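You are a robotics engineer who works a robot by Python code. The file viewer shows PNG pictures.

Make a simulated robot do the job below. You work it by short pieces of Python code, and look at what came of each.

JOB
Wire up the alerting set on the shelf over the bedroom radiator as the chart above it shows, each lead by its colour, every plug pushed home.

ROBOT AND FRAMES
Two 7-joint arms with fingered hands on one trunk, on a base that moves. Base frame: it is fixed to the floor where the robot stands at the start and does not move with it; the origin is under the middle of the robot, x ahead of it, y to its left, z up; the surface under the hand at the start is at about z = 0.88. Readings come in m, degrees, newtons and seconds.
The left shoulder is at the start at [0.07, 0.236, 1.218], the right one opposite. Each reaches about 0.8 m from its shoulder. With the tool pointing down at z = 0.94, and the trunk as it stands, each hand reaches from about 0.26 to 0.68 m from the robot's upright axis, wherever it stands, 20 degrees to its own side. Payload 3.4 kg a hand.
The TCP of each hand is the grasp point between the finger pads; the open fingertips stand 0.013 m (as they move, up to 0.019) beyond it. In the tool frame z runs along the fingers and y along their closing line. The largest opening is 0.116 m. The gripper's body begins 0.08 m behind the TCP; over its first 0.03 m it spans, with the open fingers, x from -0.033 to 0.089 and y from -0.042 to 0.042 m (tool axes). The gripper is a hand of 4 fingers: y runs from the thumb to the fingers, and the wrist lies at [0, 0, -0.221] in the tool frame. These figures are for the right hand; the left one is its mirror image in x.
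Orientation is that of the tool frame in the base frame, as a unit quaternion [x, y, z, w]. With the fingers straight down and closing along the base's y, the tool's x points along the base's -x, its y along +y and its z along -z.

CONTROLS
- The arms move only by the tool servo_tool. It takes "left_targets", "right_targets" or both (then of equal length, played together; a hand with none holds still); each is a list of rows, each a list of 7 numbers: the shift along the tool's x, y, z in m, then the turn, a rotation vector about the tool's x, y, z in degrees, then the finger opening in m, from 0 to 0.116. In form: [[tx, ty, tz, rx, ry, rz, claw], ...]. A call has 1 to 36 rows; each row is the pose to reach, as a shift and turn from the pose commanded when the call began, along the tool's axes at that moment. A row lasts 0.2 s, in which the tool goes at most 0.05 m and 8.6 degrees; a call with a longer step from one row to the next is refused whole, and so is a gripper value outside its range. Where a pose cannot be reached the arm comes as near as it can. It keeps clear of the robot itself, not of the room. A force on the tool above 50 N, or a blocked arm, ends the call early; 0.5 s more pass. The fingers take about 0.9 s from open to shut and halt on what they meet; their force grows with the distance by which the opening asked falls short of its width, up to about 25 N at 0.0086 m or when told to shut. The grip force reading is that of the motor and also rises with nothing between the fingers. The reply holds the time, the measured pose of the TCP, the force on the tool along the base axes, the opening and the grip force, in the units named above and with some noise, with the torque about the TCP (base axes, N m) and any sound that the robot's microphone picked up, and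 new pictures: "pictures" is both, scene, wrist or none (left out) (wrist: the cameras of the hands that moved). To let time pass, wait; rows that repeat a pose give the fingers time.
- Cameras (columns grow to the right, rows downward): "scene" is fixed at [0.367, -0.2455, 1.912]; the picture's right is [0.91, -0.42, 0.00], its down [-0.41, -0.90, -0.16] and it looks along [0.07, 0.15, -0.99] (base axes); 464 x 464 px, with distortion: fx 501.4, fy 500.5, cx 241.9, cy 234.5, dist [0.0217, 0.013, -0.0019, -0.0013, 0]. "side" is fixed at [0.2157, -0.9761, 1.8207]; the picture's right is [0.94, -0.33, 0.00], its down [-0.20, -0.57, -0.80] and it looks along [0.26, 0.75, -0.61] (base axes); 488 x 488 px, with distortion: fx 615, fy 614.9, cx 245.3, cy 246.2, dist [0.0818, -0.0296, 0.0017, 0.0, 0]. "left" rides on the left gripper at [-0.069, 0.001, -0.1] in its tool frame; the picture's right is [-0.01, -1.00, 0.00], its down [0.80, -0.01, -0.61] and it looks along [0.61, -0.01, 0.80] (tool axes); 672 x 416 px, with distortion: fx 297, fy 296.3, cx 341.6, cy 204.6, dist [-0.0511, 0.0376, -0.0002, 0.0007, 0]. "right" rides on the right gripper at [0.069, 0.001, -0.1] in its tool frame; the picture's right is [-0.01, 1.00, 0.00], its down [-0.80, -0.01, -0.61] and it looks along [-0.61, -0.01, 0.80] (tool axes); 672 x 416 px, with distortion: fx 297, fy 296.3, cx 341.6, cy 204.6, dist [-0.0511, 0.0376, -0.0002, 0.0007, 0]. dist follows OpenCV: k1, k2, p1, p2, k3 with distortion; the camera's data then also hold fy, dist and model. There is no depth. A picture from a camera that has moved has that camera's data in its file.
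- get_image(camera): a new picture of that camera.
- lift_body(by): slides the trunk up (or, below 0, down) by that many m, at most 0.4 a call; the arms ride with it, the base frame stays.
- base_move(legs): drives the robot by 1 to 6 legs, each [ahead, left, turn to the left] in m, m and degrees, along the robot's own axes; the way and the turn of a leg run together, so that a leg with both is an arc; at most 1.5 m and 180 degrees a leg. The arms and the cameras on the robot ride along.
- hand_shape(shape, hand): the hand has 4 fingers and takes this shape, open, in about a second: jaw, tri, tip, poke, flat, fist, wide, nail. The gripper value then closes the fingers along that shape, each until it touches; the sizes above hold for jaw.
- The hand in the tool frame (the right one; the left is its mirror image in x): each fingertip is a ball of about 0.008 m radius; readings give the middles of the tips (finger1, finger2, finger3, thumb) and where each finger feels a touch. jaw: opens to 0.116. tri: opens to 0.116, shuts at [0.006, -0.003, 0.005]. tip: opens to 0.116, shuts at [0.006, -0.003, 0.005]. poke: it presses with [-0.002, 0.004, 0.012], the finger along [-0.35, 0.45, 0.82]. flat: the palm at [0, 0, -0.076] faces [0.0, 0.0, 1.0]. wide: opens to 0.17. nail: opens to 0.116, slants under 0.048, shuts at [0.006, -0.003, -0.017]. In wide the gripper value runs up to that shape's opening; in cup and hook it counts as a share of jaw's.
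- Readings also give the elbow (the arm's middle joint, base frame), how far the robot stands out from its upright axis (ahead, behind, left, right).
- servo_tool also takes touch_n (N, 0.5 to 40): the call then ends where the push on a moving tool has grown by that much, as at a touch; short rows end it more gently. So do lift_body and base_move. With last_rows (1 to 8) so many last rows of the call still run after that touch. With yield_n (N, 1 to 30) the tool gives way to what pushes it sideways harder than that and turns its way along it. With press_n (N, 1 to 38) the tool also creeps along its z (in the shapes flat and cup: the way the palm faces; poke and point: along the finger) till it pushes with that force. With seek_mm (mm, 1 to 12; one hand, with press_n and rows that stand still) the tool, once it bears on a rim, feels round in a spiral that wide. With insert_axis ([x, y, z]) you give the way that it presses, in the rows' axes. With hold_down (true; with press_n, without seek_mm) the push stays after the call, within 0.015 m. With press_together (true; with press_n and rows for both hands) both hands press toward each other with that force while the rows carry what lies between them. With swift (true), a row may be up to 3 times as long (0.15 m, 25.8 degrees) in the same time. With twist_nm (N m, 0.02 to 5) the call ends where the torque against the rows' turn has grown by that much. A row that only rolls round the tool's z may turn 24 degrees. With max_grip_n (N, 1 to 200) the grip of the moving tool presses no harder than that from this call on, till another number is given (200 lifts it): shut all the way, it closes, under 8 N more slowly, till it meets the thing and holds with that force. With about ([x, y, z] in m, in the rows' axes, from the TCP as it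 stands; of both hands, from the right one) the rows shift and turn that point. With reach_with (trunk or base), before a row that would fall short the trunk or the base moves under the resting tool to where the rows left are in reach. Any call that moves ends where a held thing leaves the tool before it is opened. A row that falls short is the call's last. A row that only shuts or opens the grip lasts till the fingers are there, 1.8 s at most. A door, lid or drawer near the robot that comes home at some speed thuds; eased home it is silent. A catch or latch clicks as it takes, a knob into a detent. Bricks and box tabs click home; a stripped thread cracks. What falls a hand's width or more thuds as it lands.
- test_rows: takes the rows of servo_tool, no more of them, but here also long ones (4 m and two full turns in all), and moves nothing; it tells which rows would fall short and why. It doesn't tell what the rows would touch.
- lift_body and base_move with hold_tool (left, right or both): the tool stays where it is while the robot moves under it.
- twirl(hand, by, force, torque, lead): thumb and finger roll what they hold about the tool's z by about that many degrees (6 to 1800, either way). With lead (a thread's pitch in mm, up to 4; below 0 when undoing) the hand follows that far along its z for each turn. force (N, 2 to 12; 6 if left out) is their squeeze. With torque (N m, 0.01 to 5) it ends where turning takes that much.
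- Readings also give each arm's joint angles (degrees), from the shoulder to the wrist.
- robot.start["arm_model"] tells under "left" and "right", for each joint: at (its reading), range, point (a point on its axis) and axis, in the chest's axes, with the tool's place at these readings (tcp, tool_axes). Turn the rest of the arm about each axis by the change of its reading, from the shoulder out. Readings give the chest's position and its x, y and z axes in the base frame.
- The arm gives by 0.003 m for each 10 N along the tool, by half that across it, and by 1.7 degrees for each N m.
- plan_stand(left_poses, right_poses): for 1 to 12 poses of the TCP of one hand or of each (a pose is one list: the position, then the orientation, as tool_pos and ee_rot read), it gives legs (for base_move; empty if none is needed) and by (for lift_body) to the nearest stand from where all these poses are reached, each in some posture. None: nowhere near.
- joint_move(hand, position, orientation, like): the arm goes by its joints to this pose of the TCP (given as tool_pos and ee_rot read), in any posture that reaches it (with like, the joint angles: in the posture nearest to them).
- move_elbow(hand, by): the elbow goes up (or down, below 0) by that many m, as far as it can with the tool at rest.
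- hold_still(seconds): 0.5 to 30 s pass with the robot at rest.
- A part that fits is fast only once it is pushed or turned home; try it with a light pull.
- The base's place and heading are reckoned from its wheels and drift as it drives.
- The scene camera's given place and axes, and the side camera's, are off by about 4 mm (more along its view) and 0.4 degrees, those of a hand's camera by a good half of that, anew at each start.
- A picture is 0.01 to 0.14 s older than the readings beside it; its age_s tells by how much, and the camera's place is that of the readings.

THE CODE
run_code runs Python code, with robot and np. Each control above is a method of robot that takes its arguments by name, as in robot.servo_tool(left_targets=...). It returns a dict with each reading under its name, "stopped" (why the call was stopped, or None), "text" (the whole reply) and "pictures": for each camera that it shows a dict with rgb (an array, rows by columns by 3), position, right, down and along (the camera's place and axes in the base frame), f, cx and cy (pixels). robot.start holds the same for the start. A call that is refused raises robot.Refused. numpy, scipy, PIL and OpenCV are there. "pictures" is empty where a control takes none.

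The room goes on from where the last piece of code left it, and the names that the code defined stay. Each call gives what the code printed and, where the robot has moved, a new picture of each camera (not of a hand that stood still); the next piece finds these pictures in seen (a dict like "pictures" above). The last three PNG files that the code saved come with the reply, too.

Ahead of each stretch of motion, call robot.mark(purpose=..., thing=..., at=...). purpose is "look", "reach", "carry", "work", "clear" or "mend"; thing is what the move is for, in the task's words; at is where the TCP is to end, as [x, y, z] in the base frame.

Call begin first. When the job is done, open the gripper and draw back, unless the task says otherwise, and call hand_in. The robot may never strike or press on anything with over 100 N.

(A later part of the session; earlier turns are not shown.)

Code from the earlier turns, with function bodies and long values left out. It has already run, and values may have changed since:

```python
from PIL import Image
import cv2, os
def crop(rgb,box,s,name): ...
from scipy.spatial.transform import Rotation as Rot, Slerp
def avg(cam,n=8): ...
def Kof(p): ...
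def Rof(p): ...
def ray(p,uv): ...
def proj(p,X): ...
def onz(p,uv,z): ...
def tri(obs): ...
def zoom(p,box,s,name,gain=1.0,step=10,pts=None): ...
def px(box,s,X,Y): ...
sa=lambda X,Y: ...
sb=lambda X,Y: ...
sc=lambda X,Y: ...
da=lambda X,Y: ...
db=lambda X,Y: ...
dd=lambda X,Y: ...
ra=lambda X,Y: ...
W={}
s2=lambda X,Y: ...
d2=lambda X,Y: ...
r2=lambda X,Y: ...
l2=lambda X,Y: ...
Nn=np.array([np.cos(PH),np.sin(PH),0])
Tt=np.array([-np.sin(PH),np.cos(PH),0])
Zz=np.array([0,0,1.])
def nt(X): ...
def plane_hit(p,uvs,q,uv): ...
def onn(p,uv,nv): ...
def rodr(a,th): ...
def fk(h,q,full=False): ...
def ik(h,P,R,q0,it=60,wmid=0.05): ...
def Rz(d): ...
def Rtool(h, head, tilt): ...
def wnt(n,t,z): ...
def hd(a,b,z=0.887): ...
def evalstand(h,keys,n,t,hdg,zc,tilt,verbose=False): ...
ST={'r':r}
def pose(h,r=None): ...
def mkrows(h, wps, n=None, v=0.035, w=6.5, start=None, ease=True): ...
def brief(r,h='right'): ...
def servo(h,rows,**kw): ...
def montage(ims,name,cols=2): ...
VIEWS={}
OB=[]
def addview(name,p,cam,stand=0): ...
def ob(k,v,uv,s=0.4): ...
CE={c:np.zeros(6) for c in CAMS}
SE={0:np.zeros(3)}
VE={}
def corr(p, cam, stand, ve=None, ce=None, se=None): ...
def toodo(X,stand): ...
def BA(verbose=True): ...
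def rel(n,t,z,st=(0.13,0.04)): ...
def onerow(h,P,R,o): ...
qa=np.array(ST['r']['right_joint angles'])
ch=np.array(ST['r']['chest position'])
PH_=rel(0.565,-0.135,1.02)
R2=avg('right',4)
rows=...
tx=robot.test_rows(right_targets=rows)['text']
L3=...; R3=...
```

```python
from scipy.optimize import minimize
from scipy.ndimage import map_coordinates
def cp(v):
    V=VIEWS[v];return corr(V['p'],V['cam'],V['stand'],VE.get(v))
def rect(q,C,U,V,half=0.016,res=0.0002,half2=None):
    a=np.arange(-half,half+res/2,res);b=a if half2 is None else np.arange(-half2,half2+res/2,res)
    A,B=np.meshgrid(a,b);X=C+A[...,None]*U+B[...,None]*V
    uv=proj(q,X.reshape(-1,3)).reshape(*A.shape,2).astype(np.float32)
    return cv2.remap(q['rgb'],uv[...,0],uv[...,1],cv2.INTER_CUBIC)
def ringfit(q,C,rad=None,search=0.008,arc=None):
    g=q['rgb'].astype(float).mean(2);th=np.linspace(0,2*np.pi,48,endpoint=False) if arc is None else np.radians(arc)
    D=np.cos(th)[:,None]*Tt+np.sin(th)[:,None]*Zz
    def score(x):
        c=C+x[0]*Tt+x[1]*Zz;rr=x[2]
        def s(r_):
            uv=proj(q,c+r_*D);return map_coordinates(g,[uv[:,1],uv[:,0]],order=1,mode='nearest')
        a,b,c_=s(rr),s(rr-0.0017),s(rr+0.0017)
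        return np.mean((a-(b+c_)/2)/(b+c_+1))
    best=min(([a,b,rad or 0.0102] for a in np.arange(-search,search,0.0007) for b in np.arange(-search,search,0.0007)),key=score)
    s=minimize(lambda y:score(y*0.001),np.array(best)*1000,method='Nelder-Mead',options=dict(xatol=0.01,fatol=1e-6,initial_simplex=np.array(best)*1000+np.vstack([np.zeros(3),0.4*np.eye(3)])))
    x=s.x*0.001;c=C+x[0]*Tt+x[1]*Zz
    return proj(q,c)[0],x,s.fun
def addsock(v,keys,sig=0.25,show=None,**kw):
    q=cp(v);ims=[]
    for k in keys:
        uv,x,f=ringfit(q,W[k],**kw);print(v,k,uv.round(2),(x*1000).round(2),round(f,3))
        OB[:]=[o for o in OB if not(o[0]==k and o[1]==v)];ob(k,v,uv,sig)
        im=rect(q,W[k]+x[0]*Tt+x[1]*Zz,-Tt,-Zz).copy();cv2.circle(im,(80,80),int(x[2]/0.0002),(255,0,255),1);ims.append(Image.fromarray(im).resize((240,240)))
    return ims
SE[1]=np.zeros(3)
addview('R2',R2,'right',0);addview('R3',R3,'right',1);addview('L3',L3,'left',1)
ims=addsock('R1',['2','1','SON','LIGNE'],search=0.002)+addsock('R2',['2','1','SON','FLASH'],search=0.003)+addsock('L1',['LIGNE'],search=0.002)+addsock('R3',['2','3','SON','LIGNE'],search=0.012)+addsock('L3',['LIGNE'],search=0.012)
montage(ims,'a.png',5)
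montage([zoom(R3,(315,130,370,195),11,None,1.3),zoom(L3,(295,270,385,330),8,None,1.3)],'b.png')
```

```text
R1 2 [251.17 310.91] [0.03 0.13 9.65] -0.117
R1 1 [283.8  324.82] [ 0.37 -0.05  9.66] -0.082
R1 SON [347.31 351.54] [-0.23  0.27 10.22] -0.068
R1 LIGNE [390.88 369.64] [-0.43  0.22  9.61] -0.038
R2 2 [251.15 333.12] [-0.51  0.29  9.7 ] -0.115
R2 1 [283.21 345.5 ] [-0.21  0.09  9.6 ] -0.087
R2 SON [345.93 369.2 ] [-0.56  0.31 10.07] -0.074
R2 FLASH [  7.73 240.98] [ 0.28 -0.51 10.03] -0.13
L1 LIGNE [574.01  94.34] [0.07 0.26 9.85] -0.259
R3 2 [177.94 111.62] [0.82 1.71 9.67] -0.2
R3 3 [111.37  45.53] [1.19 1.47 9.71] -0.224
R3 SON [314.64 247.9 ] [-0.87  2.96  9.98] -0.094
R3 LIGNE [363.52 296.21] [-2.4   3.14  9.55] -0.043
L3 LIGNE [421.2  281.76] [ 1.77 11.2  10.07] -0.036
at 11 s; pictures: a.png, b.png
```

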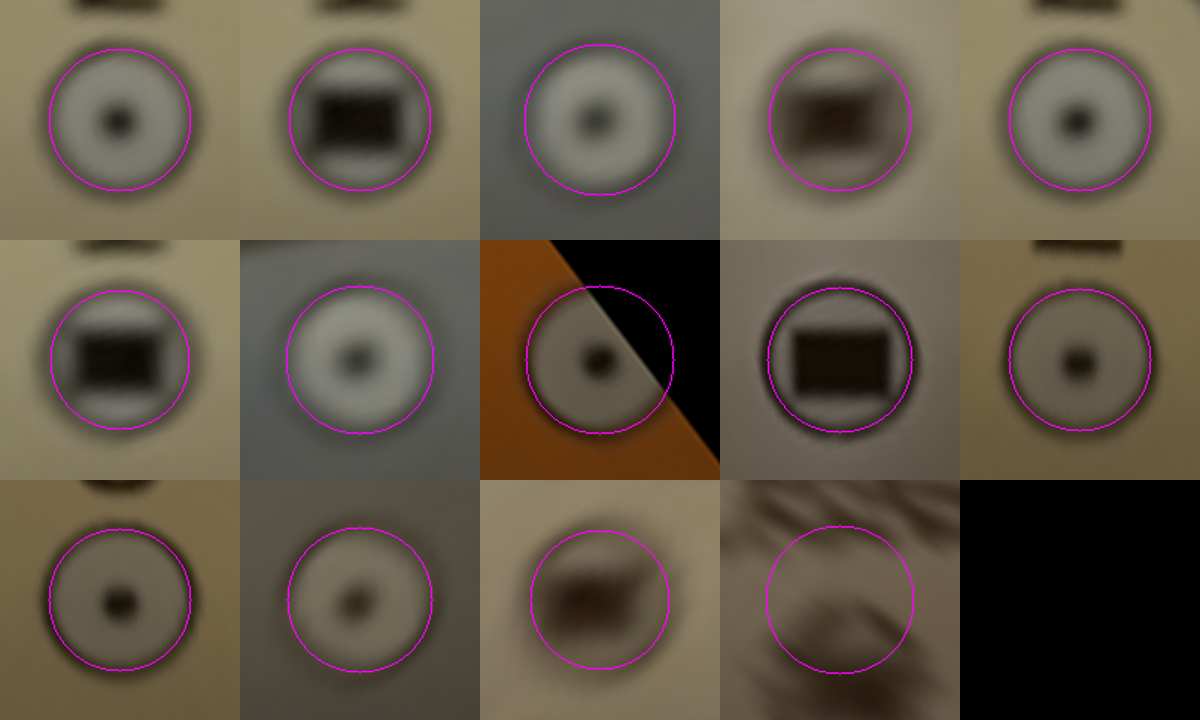

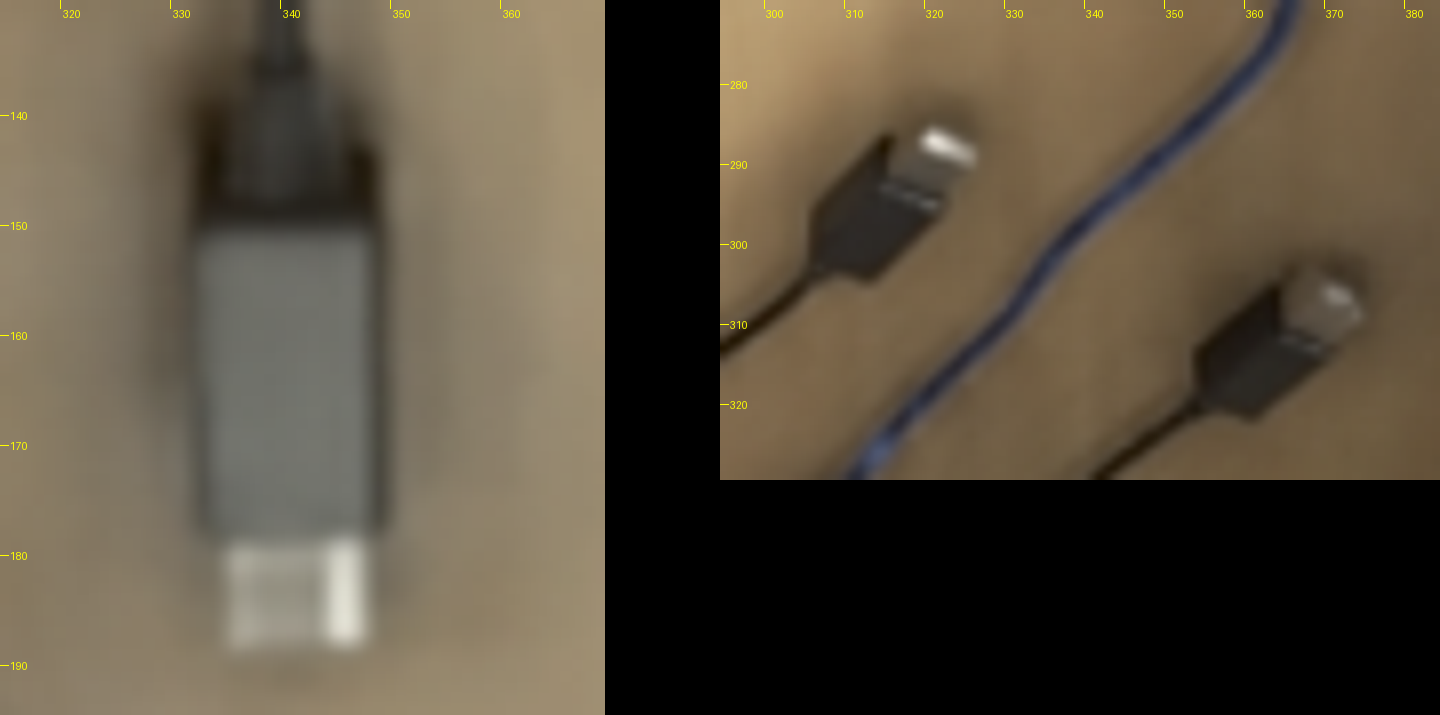

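```python
OB[:]=[o for o in OB if (o[0],o[1]) not in [('LIGNE','L3'),('FLASH','R2'),('LIGNE','R3')]]
ob('LIGNE','L3',(419.3,275.2),0.6);ob('LIGNE','R3',(363.6,295.9),0.5)
ob('k1r','R3',(340.4,150.2),.5);ob('k1f','R3',(341.1,178.6),.5);ob('k1f','L3',(368,312.4),.6);ob('k1r','L3',(359.3,321),.8);ob('k1r','R1',(347,298.1),.6)
ob('k2r','R1',(414.9,285.2),.5);ob('k2r','L1',(409.9,209.7),.6);ob('k2r','L3',(310.5,303.9),.7);ob('k2f','L1',(417.8,189.8),.5);ob('k2f','L3',(318.4,294.1),.5);ob('k2f','R1',(418.2,297.7),.7)
ob('b2','L3',r2(512,654),.8);ob('b1','L3',r2(608,679),.8)
BA()
for k in ['k1','k2']:
    d=W[k+'f']-W[k+'r'];print(k,np.linalg.norm(d),np.degrees(np.arctan2(d[1],d[0])),nt(toodo(W[k+'f'],1)),nt(toodo(W[k+'r'],1)))
q=cp('R3');zt=(W['k1f'][2]+W['k1r'][2])/2
print('width',np.linalg.norm(onz(q,(332.2,165),zt)-onz(q,(349.7,165),zt)))
for uv in [(340.4,150.2),(341.1,178.6)]: print(nt(onz(q,uv,zt)))
print('tip',nt(onz(q,(341.5,188.4),zt-0.003)))
```

```text
S0 LIGNE(0.1,0.1) SON(0.1,-0.0) 1(-0.3,-0.2) 2(0.1,0.0) 3(0.1,0.1) 4(0.0,0.0) 5(-0.2,-0.1) FLASH(0.1,-0.0) VIB(0.2,0.0) y1(-0.1,-0.1) y2(-0.3,0.0) r1(-0.4,-0.1) r2(-0.2,-0.1) b1(-0.1,0.1) b2(-0.3,-0.1) k1(0.0,-0.1) k2(-0.1,0.4) estop(0.2,-0.1) FL(0.0,-0.1)
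D0 LIGNE(0.2,-0.2) SON(0.0,-0.5) 1(-0.1,0.1) 2(-0.1,0.0) 3(-0.0,-0.0) 4(-0.0,0.1) 5(0.1,0.0) FLASH(-0.1,-0.0) VIB(-0.2,0.0) y1(0.1,-0.1) y2(0.1,0.1) r1(0.3,0.0) r2(0.7,-0.3) b1(-0.4,0.3) b2(-0.4,0.0) k1(0.1,0.9) k2(-0.1,0.0) estop(-0.0,0.2) FL(0.4,0.3)
R0 2(0.1,-0.0) 3(0.1,-0.0) 4(0.1,0.1) 5(-0.1,0.1) FLASH(-0.0,-0.0) VIB(0.1,-0.0) y1(-0.2,-0.1) y2(0.0,0.2) r1(-0.3,0.4) r2(-0.1,-0.4) b1(-0.2,0.1) b2(-0.3,0.1)
L0 b2(-0.1,-0.1) FL(-0.1,0.3)
R1 r1(0.2,-0.0) b1(-0.0,0.3) k1(0.2,0.8) k2(0.2,0.2) estop(0.2,0.3) 2(-0.0,-0.0) 1(-0.1,-0.0) SON(0.1,-0.0) LIGNE(0.2,-0.1) k1r(-0.3,0.1) k2r(-0.7,0.4) k2f(0.4,-0.3)
L1 k2(0.4,-0.1) b2(0.3,-0.3) b1(0.2,-0.1) estop(-0.2,0.1) FL(0.1,-0.0) LIGNE(0.0,0.1) k2r(-1.0,-0.3) k2f(-0.0,-0.0)
R2 2(0.1,0.0) 1(-0.0,0.0) SON(-0.0,-0.0)
R3 2(-0.0,0.0) 3(-0.0,0.0) SON(0.0,-0.1) LIGNE(0.1,0.1) k1r(-0.0,0.1) k1f(0.1,-0.1)
L3 LIGNE(0.3,-0.3) k1f(0.3,0.1) k1r(-1.0,-0.4) k2r(-0.1,0.1) k2f(0.3,0.2) b2(-0.4,0.3) b1(-0.1,0.1)
scene [-3.3 -0.7 -1.7] [ 0.06 -0.11  0.02]
side [-1.1  0.6  3.6] [ 0.02 -0.29  0.1 ]
right [-0.9  0.6  3.9] [-0.04 -0.02 -0.1 ]
left [ 0.5  0.  -2.3] [ 0.01 -0.04 -0.03]
stands {0: array([0., 0., 0.]), 1: array([-0.0003, -0.0011,  0.0019])}
1 [ 0.6593 -0.1467  0.922 ]
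2 [ 0.6603 -0.1939  0.9212]
3 [ 0.6603 -0.2419  0.921 ]
4 [ 0.6605 -0.2896  0.9207]
5 [ 0.66   -0.3378  0.9212]
FL [0.318  0.0971 0.8789]
FLASH [ 0.6593 -0.447   0.9214]
LIGNE [0.6599 0.0521 0.922 ]
SON [ 0.66   -0.0376  0.9218]
VIB [ 0.6593 -0.5366  0.9216]
b1 [ 0.497  -0.1678  0.8893]
b2 [ 0.4169 -0.1278  0.8897]
estop [0.1656 0.0767 0.2528]
k1 [ 0.5996 -0.0849  0.8878]
k1f [ 0.6064 -0.0737  0.8948]
k1r [ 0.5917 -0.0972  0.8948]
k2 [ 0.5223 -0.0383  0.8899]
k2f [ 0.5294 -0.0263  0.895 ]
k2r [ 0.5159 -0.0504  0.8957]
r1 [ 0.4464 -0.3506  0.8896]
r2 [ 0.3669 -0.3776  0.8888]
y1 [ 0.6236 -0.3034  0.8891]
y2 [ 0.5341 -0.3083  0.8904]
k1 0.027760174033933757 74.84973096291957 [ 0.6074 -0.0727  0.8948] [ 0.5926 -0.0962  0.8948]
k2 0.02760881534771198 77.58547866203257 [ 0.5304 -0.0252  0.895 ] [ 0.5169 -0.0493  0.8957]
width 0.015018995057834047
[ 0.5917 -0.0973  0.8948]
[ 0.6066 -0.0737  0.8948]
tip [ 0.6132 -0.063   0.8918]
at 11 s; pictures: none, as the robot has not moved
```

```python
STAND=1
def fvec(head): return np.array([np.cos(np.radians(head)),np.sin(np.radians(head)),0])
def grasp_tcp(front,head,z,back=0.0175):
    P=toodo(front,STAND)-fvec(head)*(back+0.019);P[2]=z;return P
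hk=74.6
G=grasp_tcp(W['k1f'],hk,0.894)
robot.mark(purpose="reach",thing="black lead's plug",at=[float(a) for a in G])
rows=mkrows('right',[(G+[0,0,0.022],Rtool('right',hk,0),0.030)],v=0.025)
r=servo('right',rows)
R4=avg('right',6);addview('R4',R4,'right',1)
q=cp('R4');zoom(R4,(140,40,540,340),3.2,'a.png',1.3,20,pts=proj(q,[W['k1f'],W['k1r']]))
```

```text
t 13.2 stopped None | nt [ 0.5878 -0.1021  0.915 ] head 74.5 tilt -0.1 roll -0.1 F(nt) [0.2 0.3 1. ] T [0.02, 0.0, 0.01] open 0.0303 grip 0.0
   tips [[0.0187, 0.0221, 0.0042], [-0.0189, 0.0221, 0.004], [-0.0183, -0.0223, 0.0037], [0.0181, -0.0231, 0.0045]] q [79.3, 41.5, -91.0, 104.0, -99.9, 84.1, 95.5] elbow [ 0.42 -0.36  1.17]
   > right joints allow a turn about the tool's z of: [80.0, -260.0]
at 13 s; pictures: scene, right, side, a.png
```

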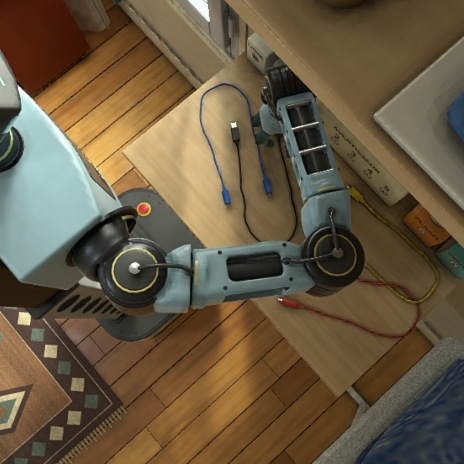

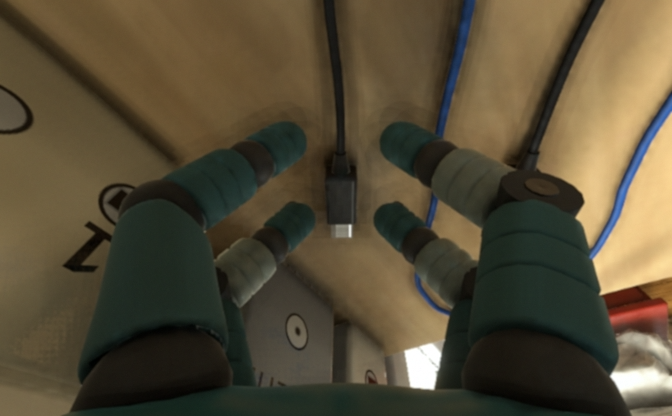

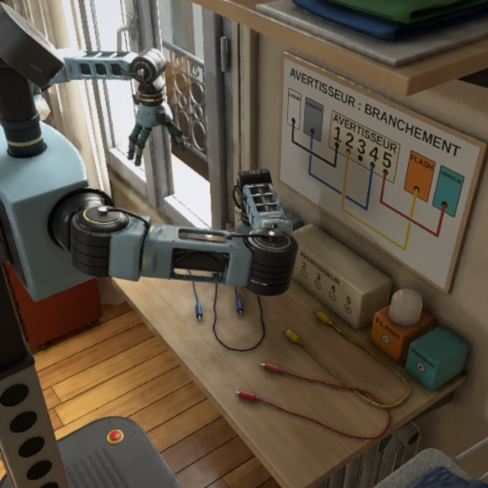

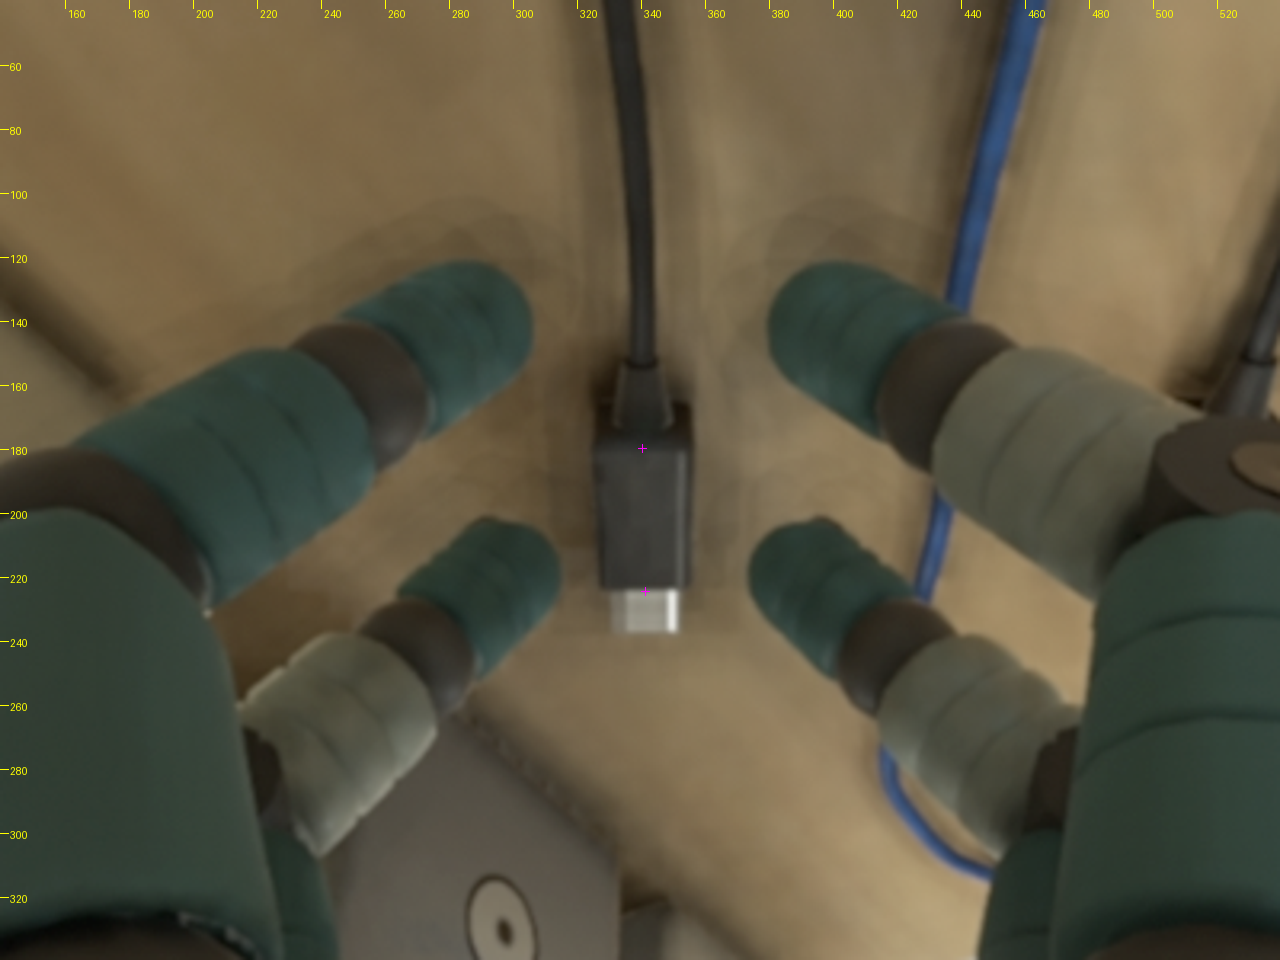

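```python
P,R=pose('right');print(proj(q,[ (P+R@np.array([-0.019,0,0.005])),(P+R@np.array([0.019,0,0.005]))]))
rows=[[0,-0.0012,z,0,0,0,0.028] for z in [0.005,0.010,0.014,0.017,0.019,0.0205,0.022,0.0235,0.025]]
rows.append([0,-0.0012,0.0243,0,0,0,0.028])
r=servo('right',rows,touch_n=3,last_rows=1);print(r['text'])
```

```text
[[342.0826 221.3483]
 [341.6296 144.6566]]
t 15.8 stopped None | nt [ 0.5896 -0.1039  0.8949] head 74.5 tilt 0.0 roll -0.2 F(nt) [-0.3  0.8  0.1] T [0.01, -0.01, -0.01] open 0.0286 grip 0.0
   tips [[0.0191, 0.0223, 0.0047], [-0.0185, 0.0221, 0.0045], [-0.0187, -0.0223, 0.0046], [0.0181, -0.0231, 0.0045]] q [77.2, 40.8, -92.0, 102.3, -101.9, 81.9, 94.9] elbow [ 0.42 -0.36  1.17]
   > right joints allow a turn about the tool's z of: [80.0, -260.0]
   > a touch in row 9; it went on from row 10
time_s: 15.8
left_tool_pos: [0.4563, 0.4275, 1.0588]
left_ee_rot: [0.804, -0.595, 0.0, -0.001]
left_contact_force: [-0.1, 0.2, -0.2]
left_torque: [-0.02, 0.03, -0.02]
left_opening: 0.1161
left_grip_force: 0.1
left_shape: jaw
left_fingertips: [[-0.0184, 0.0659, 0.0047], [0.0189, 0.0656, 0.0054], [0.019, -0.066, 0.0049], [-0.0191, -0.0666, 0.0054]]
left_joint angles: [102.4, 61.9, -92.0, 114.4, -81.1, 95.7, 53.0]
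left_elbow: [0.1933, 0.5821, 1.2485]
right_tool_pos: [0.5945, 0.071, 0.8949]
right_ee_rot: [-0.605, 0.796, -0.001, 0.001]
right_contact_force: [-0.5, 0.7, 0.1]
right_torque: [0.01, -0.01, -0.01]
right_opening: 0.0286
right_grip_force: 0.0
right_shape: tip
right_fingertips: [[0.0191, 0.0223, 0.0047], [-0.0185, 0.0221, 0.0045], [-0.0187, -0.0223, 0.0046], [0.0181, -0.0231, 0.0045]]
right_joint angles: [77.2, 40.8, -92.0, 102.3, -101.9, 81.9, 94.9]
right_elbow: [0.5065, -0.2201, 1.1684]
right joints allow a turn about the tool's z of: [80.0, -260.0]
a touch in row 9; it went on from row 10
trunk travel left (down, up): [-0.722, 0.218]
robot x, y, heading: [0.1195, 0.0713, 16.9]
stands out: [0.521, 0.263, 0.529, 0.456]
chest position: [0.1194, 0.0743, 1.216]
chest axes: [[0.9569, 0.2905, -0.0027], [-0.2905, 0.9569, -0.0005], [0.0024, 0.0012, 1.0]]
at 16 s; pictures: scene, right, side
```

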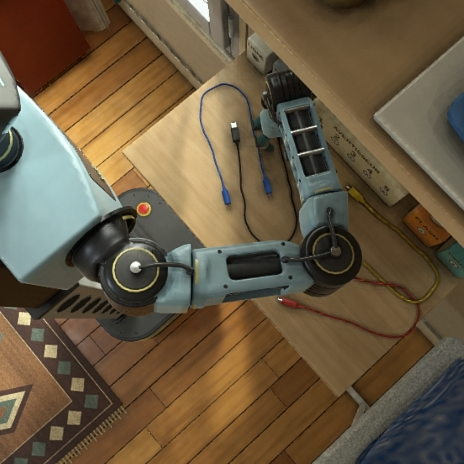

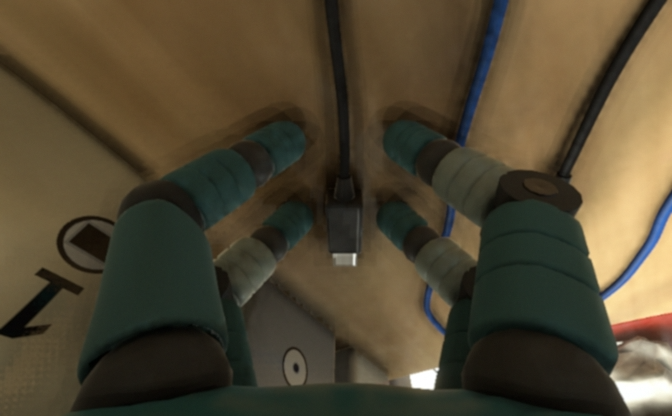

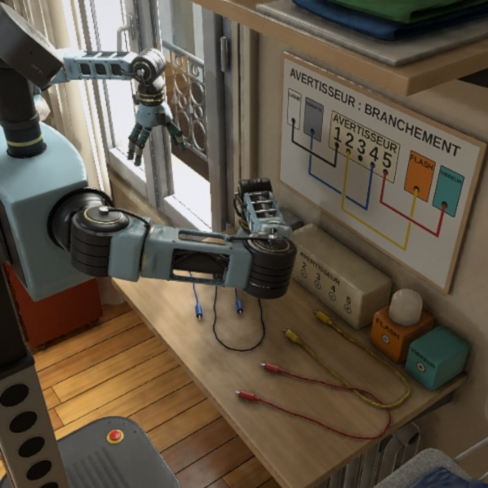

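```python
R5=avg('right',4)
r=servo('right',[[0,0,0,0,0,0,0.004]]);print([l for l in r['text'].split('\n') if l.startswith('right')])
R6=avg('right',4)
montage([zoom(R5,(270,110,420,290),4.5,None,1.5),zoom(R6,(270,110,420,290),4.5,None,1.5)],'a.png')
```

```text
t 17.2 stopped None | nt [ 0.5895 -0.1037  0.8951] head 74.5 tilt 0.0 roll -0.2 F(nt) [ 0.1 -1.  -0.1] T [0.01, 0.0, -0.02] open 0.0086 grip 15.2
   tips [[0.0194, 0.0059, 0.0017], [-0.0189, 0.0138, 0.005], [-0.0191, -0.0113, 0.0054], [0.0199, -0.008, 0.0028]] q [77.3, 40.9, -92.0, 102.5, -101.9, 81.9, 95.0] elbow [ 0.42 -0.36  1.17]
   > left_mean force: [-0.28, 0.06, -0.07]
   > right_mean force: [-0.04, -0.05, 0.23]
   > right_touch: [-, [-0.0188, 0.0092, 0.0052], [-0.0189, -0.0071, 0.0051], -]
   > right joints allow a turn about the tool's z of: [80.0, -260.0]
['right_tool_pos: [0.5943, 0.0711, 0.8951]', 'right_ee_rot: [-0.605, 0.796, -0.001, 0.001]', 'right_contact_force: [0.4, -0.9, -0.1]', 'right_mean force: [-0.04, -0.05, 0.23]', 'right_torque: [0.01, 0.0, -0.02]', 'right_opening: 0.0086', 'right_grip_force: 15.2', 'right_shape: tip', 'right_fingertips: [[0.0194, 0.0059, 0.0017], [-0.0189, 0.0138, 0.005], [-0.0191, -0.0113, 0.0054], [0.0199, -0.008, 0.0028]]', 'right_touch: [-, [-0.0188, 0.0092, 0.0052], [-0.0189, -0.0071, 0.0051], -]', 'right_joint angles: [77.3, 40.9, -92.0, 102.5, -101.9, 81.9, 95.0]', 'right_elbow: [0.5065, -0.2201, 1.1684]', "right joints allow a turn about the tool's z of: [80.0, -260.0]"]
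at 18 s; pictures: scene, right, side, a.png
```

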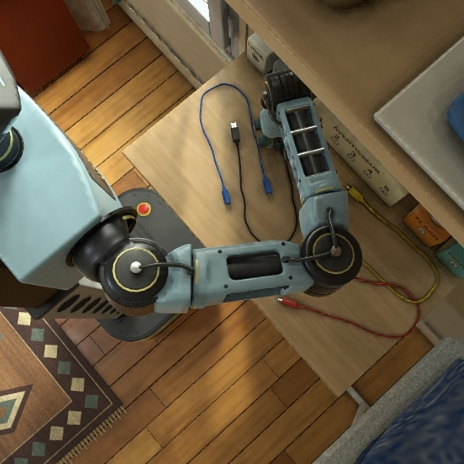

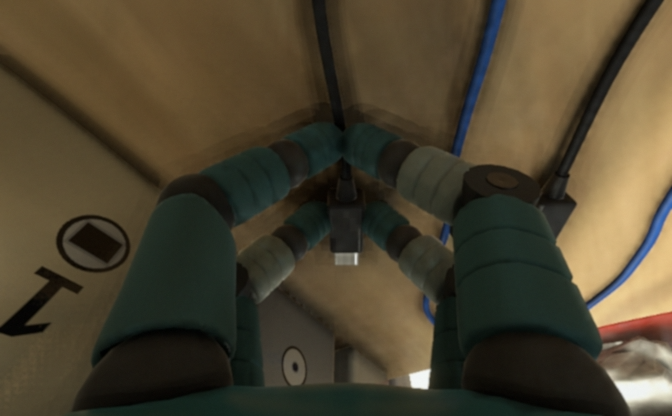

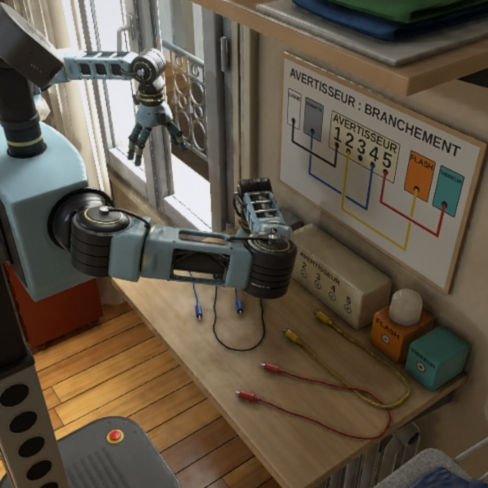

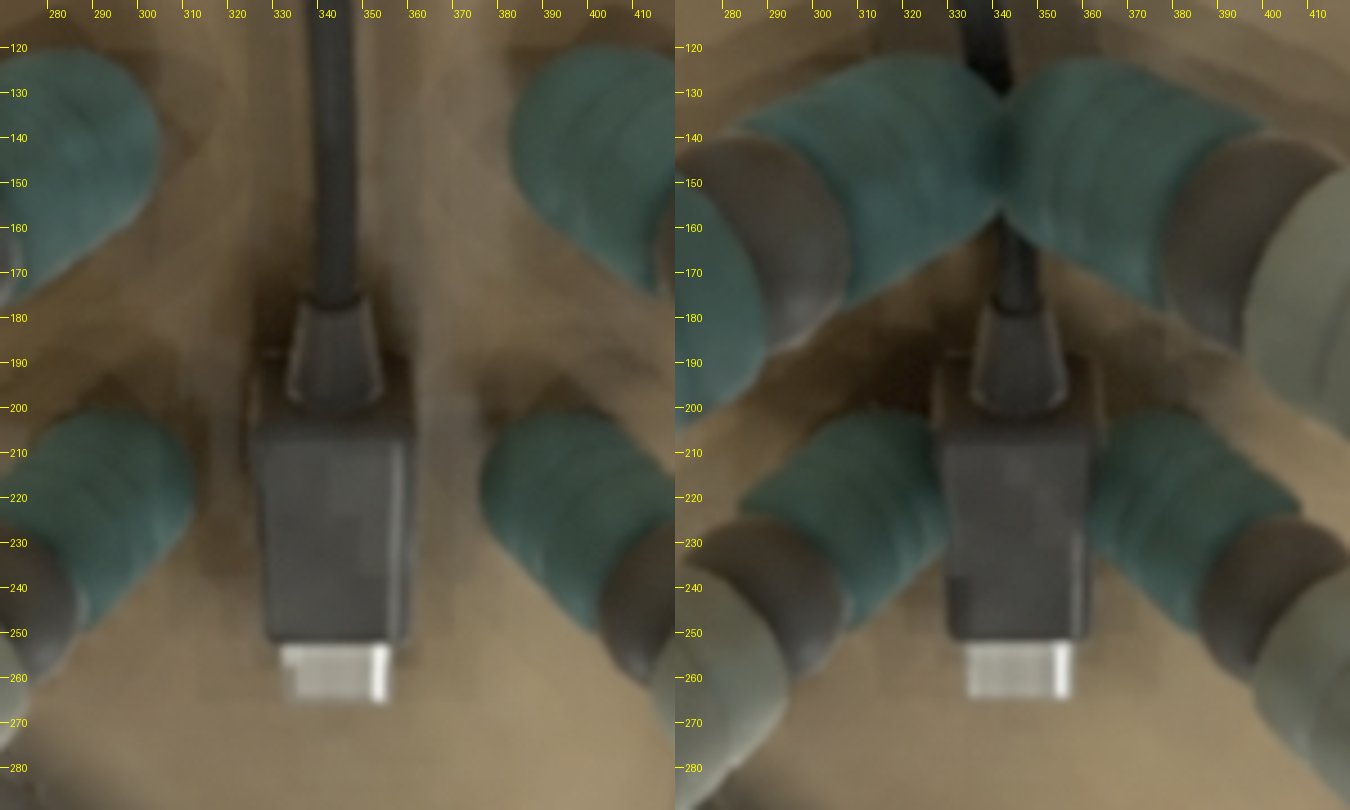

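```python
addview('R6',R6,'right',1)
def toolcam(v,h,r=None):
    # the view's camera in the tool frame (mount error applied)
    p=VIEWS[v]['p'] if isinstance(v,str) else v
    q=dict(p);q.update(TC[h]);return corr(q,h,0)
def tc_from(p,P,R): return dict(position=R.T@(p['position']-P),right=R.T@p['right'],down=R.T@p['down'],along=R.T@p['along'])
TC={}
for h in ['right','left']:
    P_,R_=pose(h,robot.start);TC[h]=tc_from(robot.start['pictures'][h],P_,R_);print(h,TC[h])
qt=toolcam('R6','right')
ztop=0.8951-0.8948
f6=lambda X,Y:px((270,110),4.5,X-675,Y)
for nm,uv,z in [('rear',f6(1018,438),ztop),('front',f6(1019,641),ztop),('frontL',f6(946,641),ztop),('frontR',f6(1093,641),ztop),('rearL',f6(936,436),ztop),('rearR',f6(1102,436),ztop),('tip',f6(1019,698),ztop+0.003),('tipL',f6(967,698),ztop+0.003),('tipR',f6(1072,698),ztop+0.003)]: print(nm,np.round(uv,1),onz(qt,uv,z))
def ins_tcp(sock,tipT,gap,R):
    return toodo(W[sock],STAND)-gap*Nn-R@np.array(tipT)
tipT=np.array([-0.049,0.0015,0.007]);RI=Rtool('right',16.8,0)
T=ins_tcp('1',tipT,0.012,RI);print(nt(T))
P,R=pose('right')
robot.mark(purpose="carry",thing="black lead's plug to socket 1",at=[float(a) for a in T])
rows=mkrows('right',[(P+[0,0,0.018],Rtool('right',70,0),0.004),(T-0.006*Nn+0.012*Tt+[0,0,0.002],Rtool('right',32,0),0.004),(T,RI,0.004)],v=0.02,w=6)
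r=servo('right',rows)
R7=avg('right',6);L7=avg('left',6);addview('R7',R7,'right',1);addview('L7',L7,'left',1)
zoom(R7,(240,130,450,340),5,'a.png',1.5)
zoom(L7,(300,240,440,380),7,'b.png',1.5)
```

```text
right {'position': array([ 0.07  ,  0.0013, -0.1002]), 'right': array([-0.0058,  0.9999,  0.0009]), 'down': array([-0.7964, -0.004 , -0.6048]), 'along': array([-0.6048, -0.0043,  0.7963])}
left {'position': array([-0.0687, -0.0003, -0.0985]), 'right': array([-0.0108, -1.    , -0.0004]), 'down': array([ 0.795 , -0.0084, -0.6066]), 'along': array([ 0.6066, -0.0068,  0.795 ])}
rear [345.7 206.8] [-0.0083  0.0015  0.0003]
front [345.9 251.9] [-0.0352  0.0017  0.0003]
frontL [329.7 251.9] [-0.0352 -0.0059  0.0003]
frontR [362.4 251.9] [-0.0352  0.0095  0.0003]
rearL [327.5 206.4] [-0.008  -0.006   0.0003]
rearR [364.4 206.4] [-0.0081  0.0093  0.0003]
tip [345.9 264.6] [-0.0476  0.0018  0.0033]
tipL [334.4 264.6] [-0.0476 -0.004   0.0033]
tipR [357.7 264.6] [-0.0476  0.0078  0.0033]
[ 0.599  -0.1473  0.929 ]
t 20.6 stopped None | nt [ 0.5984 -0.1463  0.9287] head 17.2 tilt -0.2 roll 0.0 F(nt) [ 0.3 -0.3 -0.3] T [-0.02, 0.02, 0.02] open 0.0062 grip 7.2
   tips [[0.0197, 0.0066, 0.0026], [-0.0189, 0.0138, 0.005], [-0.0191, -0.0128, 0.0051], [0.0199, -0.008, 0.0028]] q [77.4, 47.5, -86.0, 103.4, -99.4, 86.8, 145.6] elbow [ 0.4  -0.38  1.17]
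   > right_touch: [-, [-0.0189, 0.009, 0.005], [-0.0197, -0.0069, 0.0048], -]
   > right joints allow a turn about the tool's z of: [20.0, -310.0]
at 21 s; pictures: scene, right, side, a.png, b.png
```

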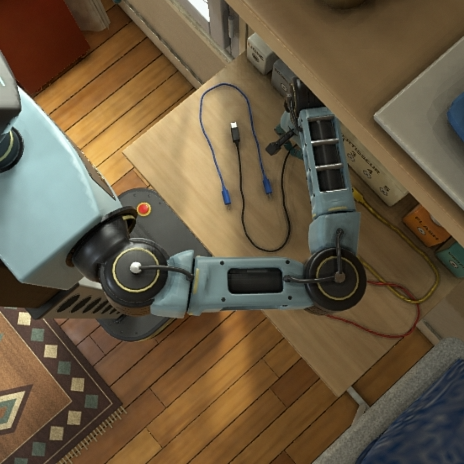

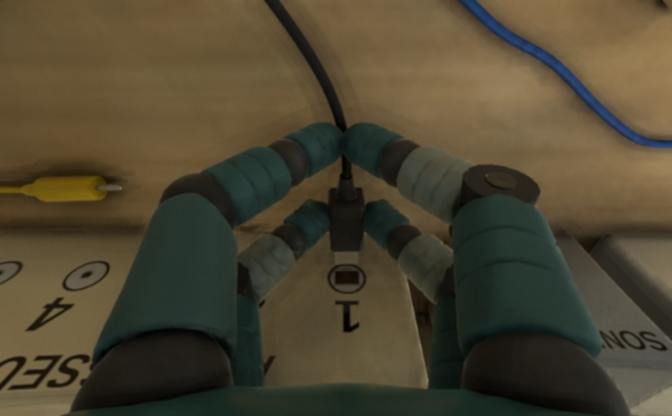

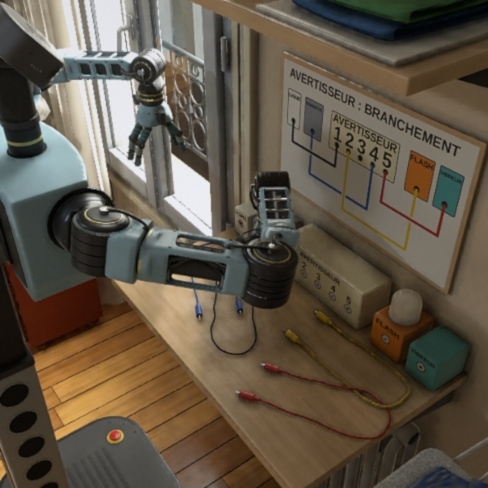

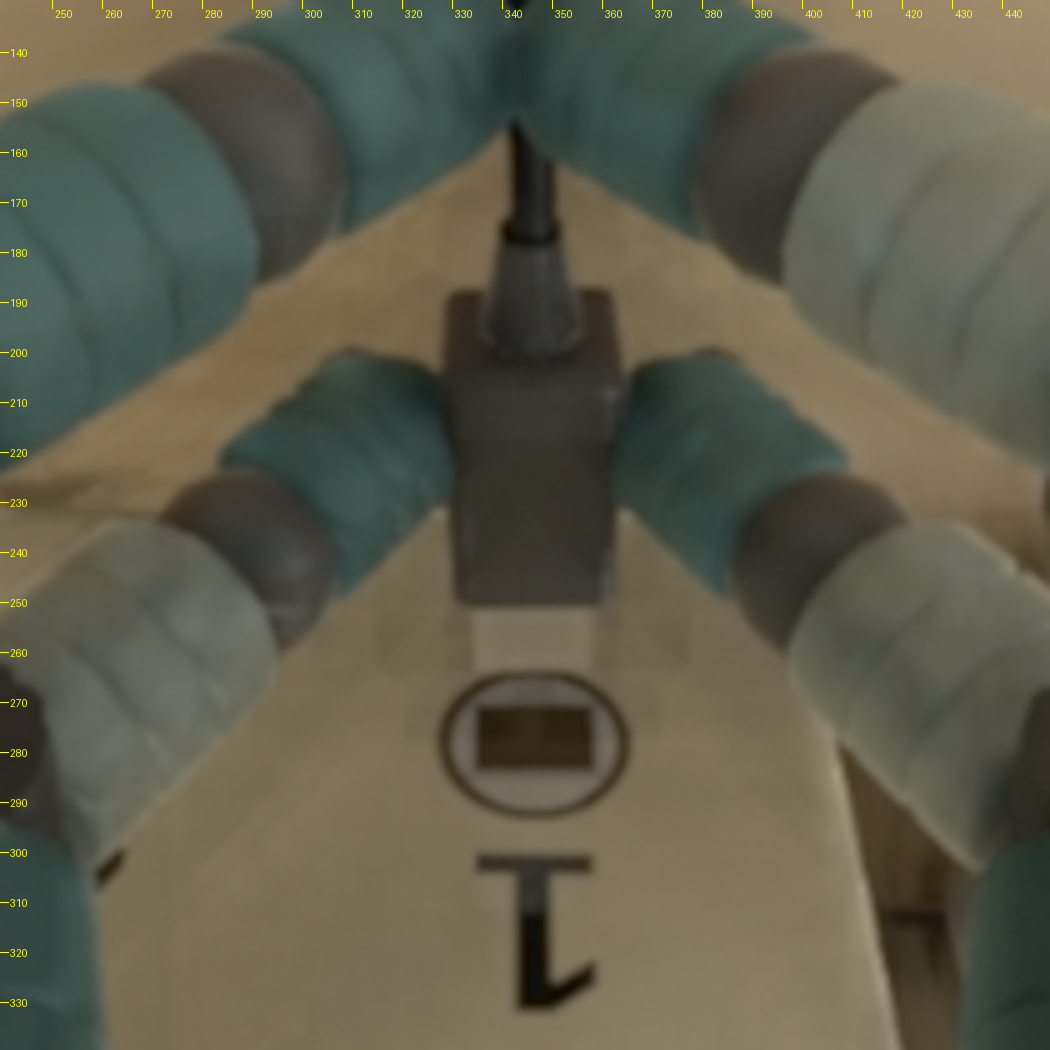

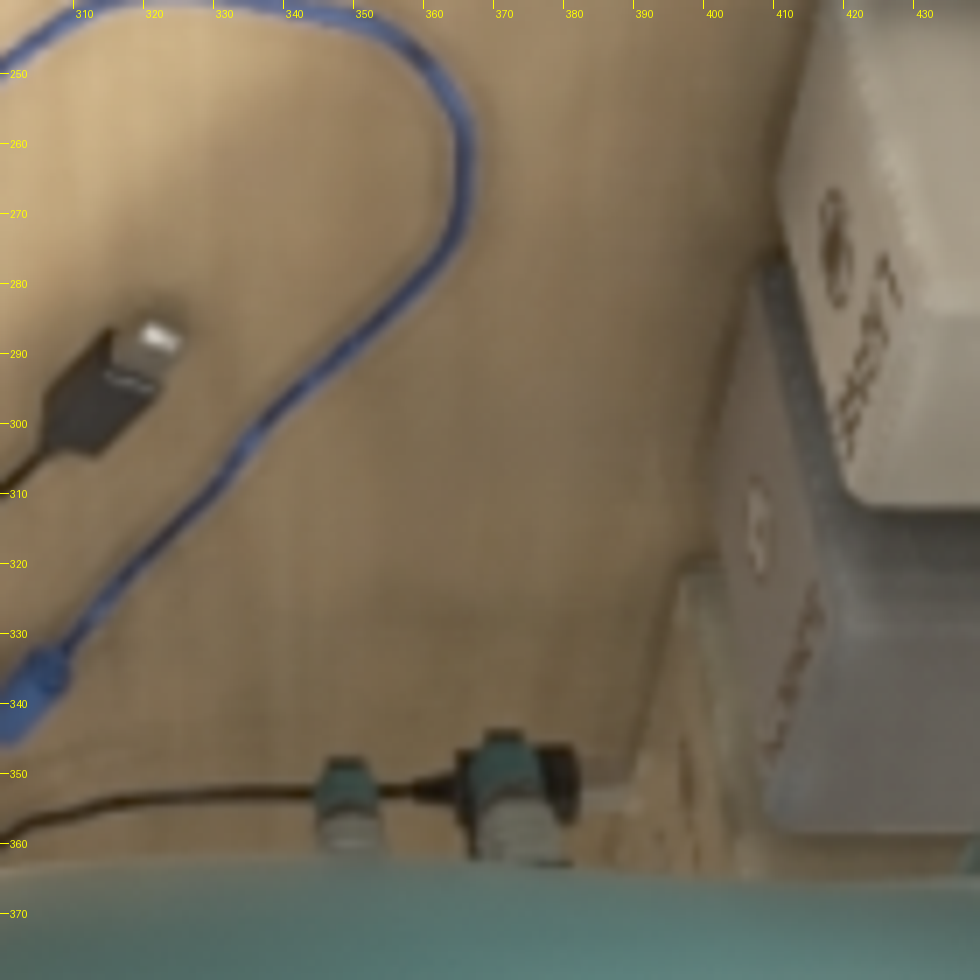

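```python
ims=addsock('R7',['1','4'],search=0.003,arc=None)+addsock('R6',['1'],search=0.003)+addsock('R4',['SON'],search=0.003)
montage(ims,'a.png',4)
BA(False);print(CE['right'],SE)
for k in ['1','LIGNE','SON','4']: print(k,nt(toodo(W[k],1)))
def sock_in_tool(v,h,k):
    # socket in the tool frame, from this very picture: its ray cut with the face plane
    q=cp(v);uv=[o[2] for o in OB if o[0]==k and o[1]==v][0];d=ray(q,uv);s=((W[k]-q['position'])@Nn)/(d@Nn)
    qt=toolcam(v,h);return qt['position']+ray(qt,uv)*s
print('socket in tool',sock_in_tool('R7','right','1'))
qt=toolcam('R7','right');f7=lambda X,Y:px((240,130),5,X,Y)
for nm,uv,z in [('front',f7(535,605),0.001),('rearbot',f7(529,291),0.014),('tip',f7(534,671),0.004)]: print(nm,onz(qt,uv,z))
```

```text
R7 1 [346.35 277.67] [ 0.92 -0.38  9.57] -0.269
R7 4 [ 86.71 274.62] [-0.43 -1.4   9.86] -0.27
R6 1 [ 96.47 242.66] [1.59 0.72 9.61] -0.382
R4 SON [296.82 330.83] [-0.12 -0.54  9.9 ] -0.221
[-0.0005  0.0007  0.004  -0.0012 -0.0004 -0.002 ] {0: array([0., 0., 0.]), 1: array([ 0.0001, -0.0015,  0.0029])}
1 [ 0.6606 -0.1444  0.9218]
LIGNE [0.6608 0.0537 0.9223]
SON [ 0.6608 -0.0359  0.9219]
4 [ 0.6608 -0.2878  0.9203]
socket in tool [-0.0609  0.0026  0.0055]
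front [-0.0353  0.0024  0.001 ]
rearbot [-0.0082  0.0019  0.014 ]
tip [-0.048   0.0024  0.004 ]
at 21 s; pictures: a.png
```

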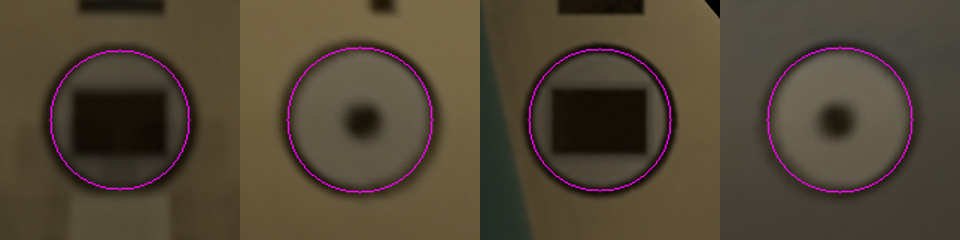

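```python
robot.mark(purpose="work",thing="black lead's plug into socket 1",at=[float(a) for a in ins_tcp('1',[-0.0355,0.002,0.007],0,RI)])
rows=[[-0.004,0.0001,-0.0005,0,0,0.1,0.0],[-0.008,0.0002,-0.001,0,0,0.2,0.0],[-0.0105,0.0002,-0.001,0,0,0.3,0.0]]
r=servo('right',rows)
R8=avg('right',6);L8=avg('left',6);addview('R8',R8,'right',1)
montage([zoom(R8,(290,160,400,310),6,None,1.5),zoom(L8,(335,325,415,370),8,None,1.5)],'a.png')
```

```text
t 21.6 stopped None | nt [ 0.609  -0.146   0.9293] head 16.8 tilt -0.4 roll -0.1 F(nt) [-0.8  0.2 -0.2] T [-0.03, -0.01, -0.01] open 0.0062 grip 25.2
   tips [[0.0185, 0.0044, 0.0019], [-0.0191, 0.0128, 0.005], [-0.0187, -0.0123, 0.0048], [0.0185, -0.0059, 0.0036]] q [77.7, 46.0, -85.8, 100.5, -99.1, 87.1, 144.6] elbow [ 0.41 -0.38  1.17]
   > right_touch: [-, [-0.0196, 0.0085, 0.005], [-0.0194, -0.0071, 0.0056], -]
   > right joints allow a turn about the tool's z of: [30.0, -310.0]
at 22 s; pictures: scene, right, side, a.png
```

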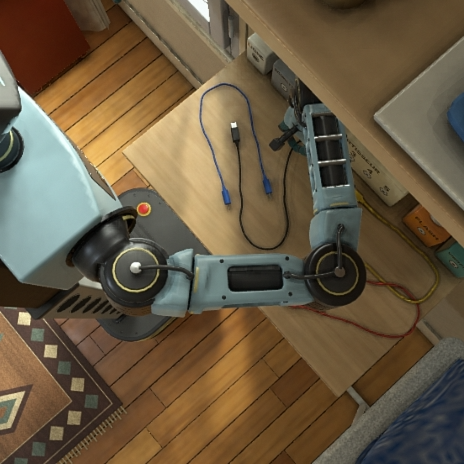

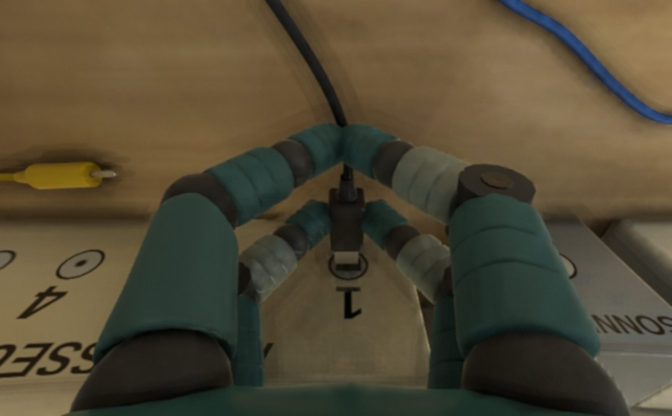

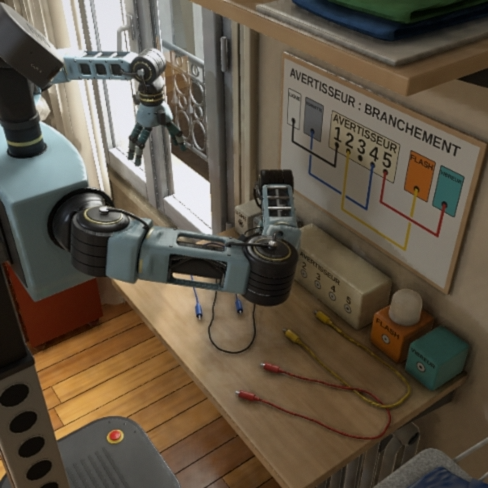

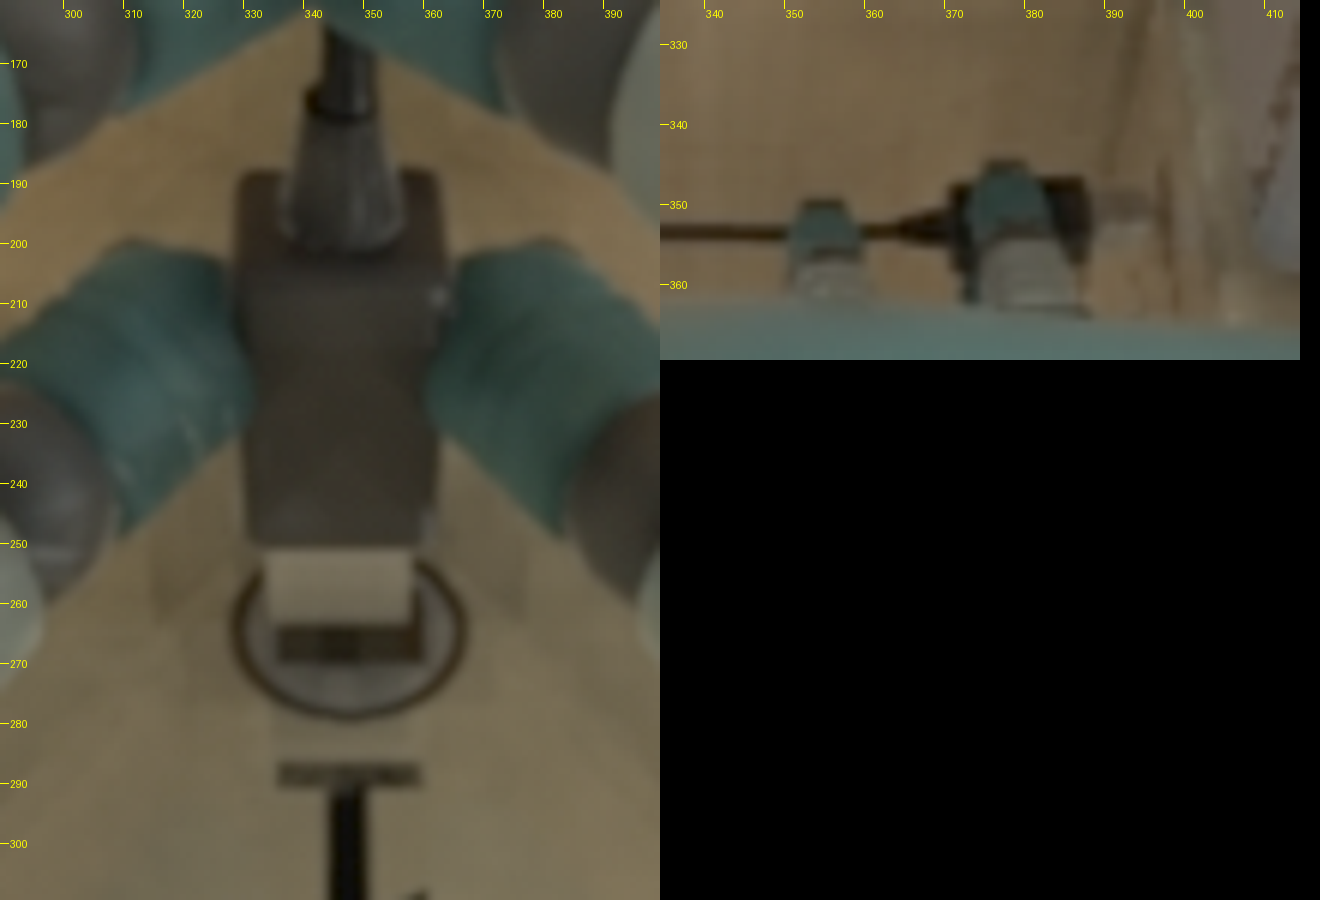

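```python
rows=[[-x,0.001,-0.0012,0,0,0,0.0] for x in [0.001,0.003,0.005,0.007,0.009,0.011,0.013,0.015,0.017]]
r=servo('right',rows,touch_n=5)
R9=avg('right',6);L9=avg('left',6)
montage([zoom(R9,(290,160,400,310),6,None,1.5),zoom(L9,(335,325,415,370),8,None,1.5)],'a.png')
```

```text
t 23.5 stopped stopped in row 7 (right hand): the force on the tool changed by as much as was asked; the commanded pose now lies on the row's line, as far along as the tool got | nt [ 0.6187 -0.1455  0.9303] head 16.7 tilt -0.2 roll 0.1 F(nt) [ 1.5 -0.1 -1.5] T [0.02, 0.01, 0.02] open 0.0062 grip 25.1
   tips [[0.0185, 0.0044, 0.0019], [-0.0186, 0.0134, 0.0051], [-0.0187, -0.0123, 0.0048], [0.0185, -0.0059, 0.0036]] q [77.8, 44.8, -85.6, 98.2, -99.0, 87.2, 143.4] elbow [ 0.41 -0.37  1.17]
   > right_touch: [-, [-0.0187, 0.0087, 0.005], [-0.0184, -0.0071, 0.0051], -]
   > right joints allow a turn about the tool's z of: [30.0, -310.0]
   > stopped in row 7 (right hand): the force on the tool changed by as much as was asked; the commanded pose now lies on the row's line, as far along as the tool got
at 24 s; pictures: scene, right, side, a.png
```

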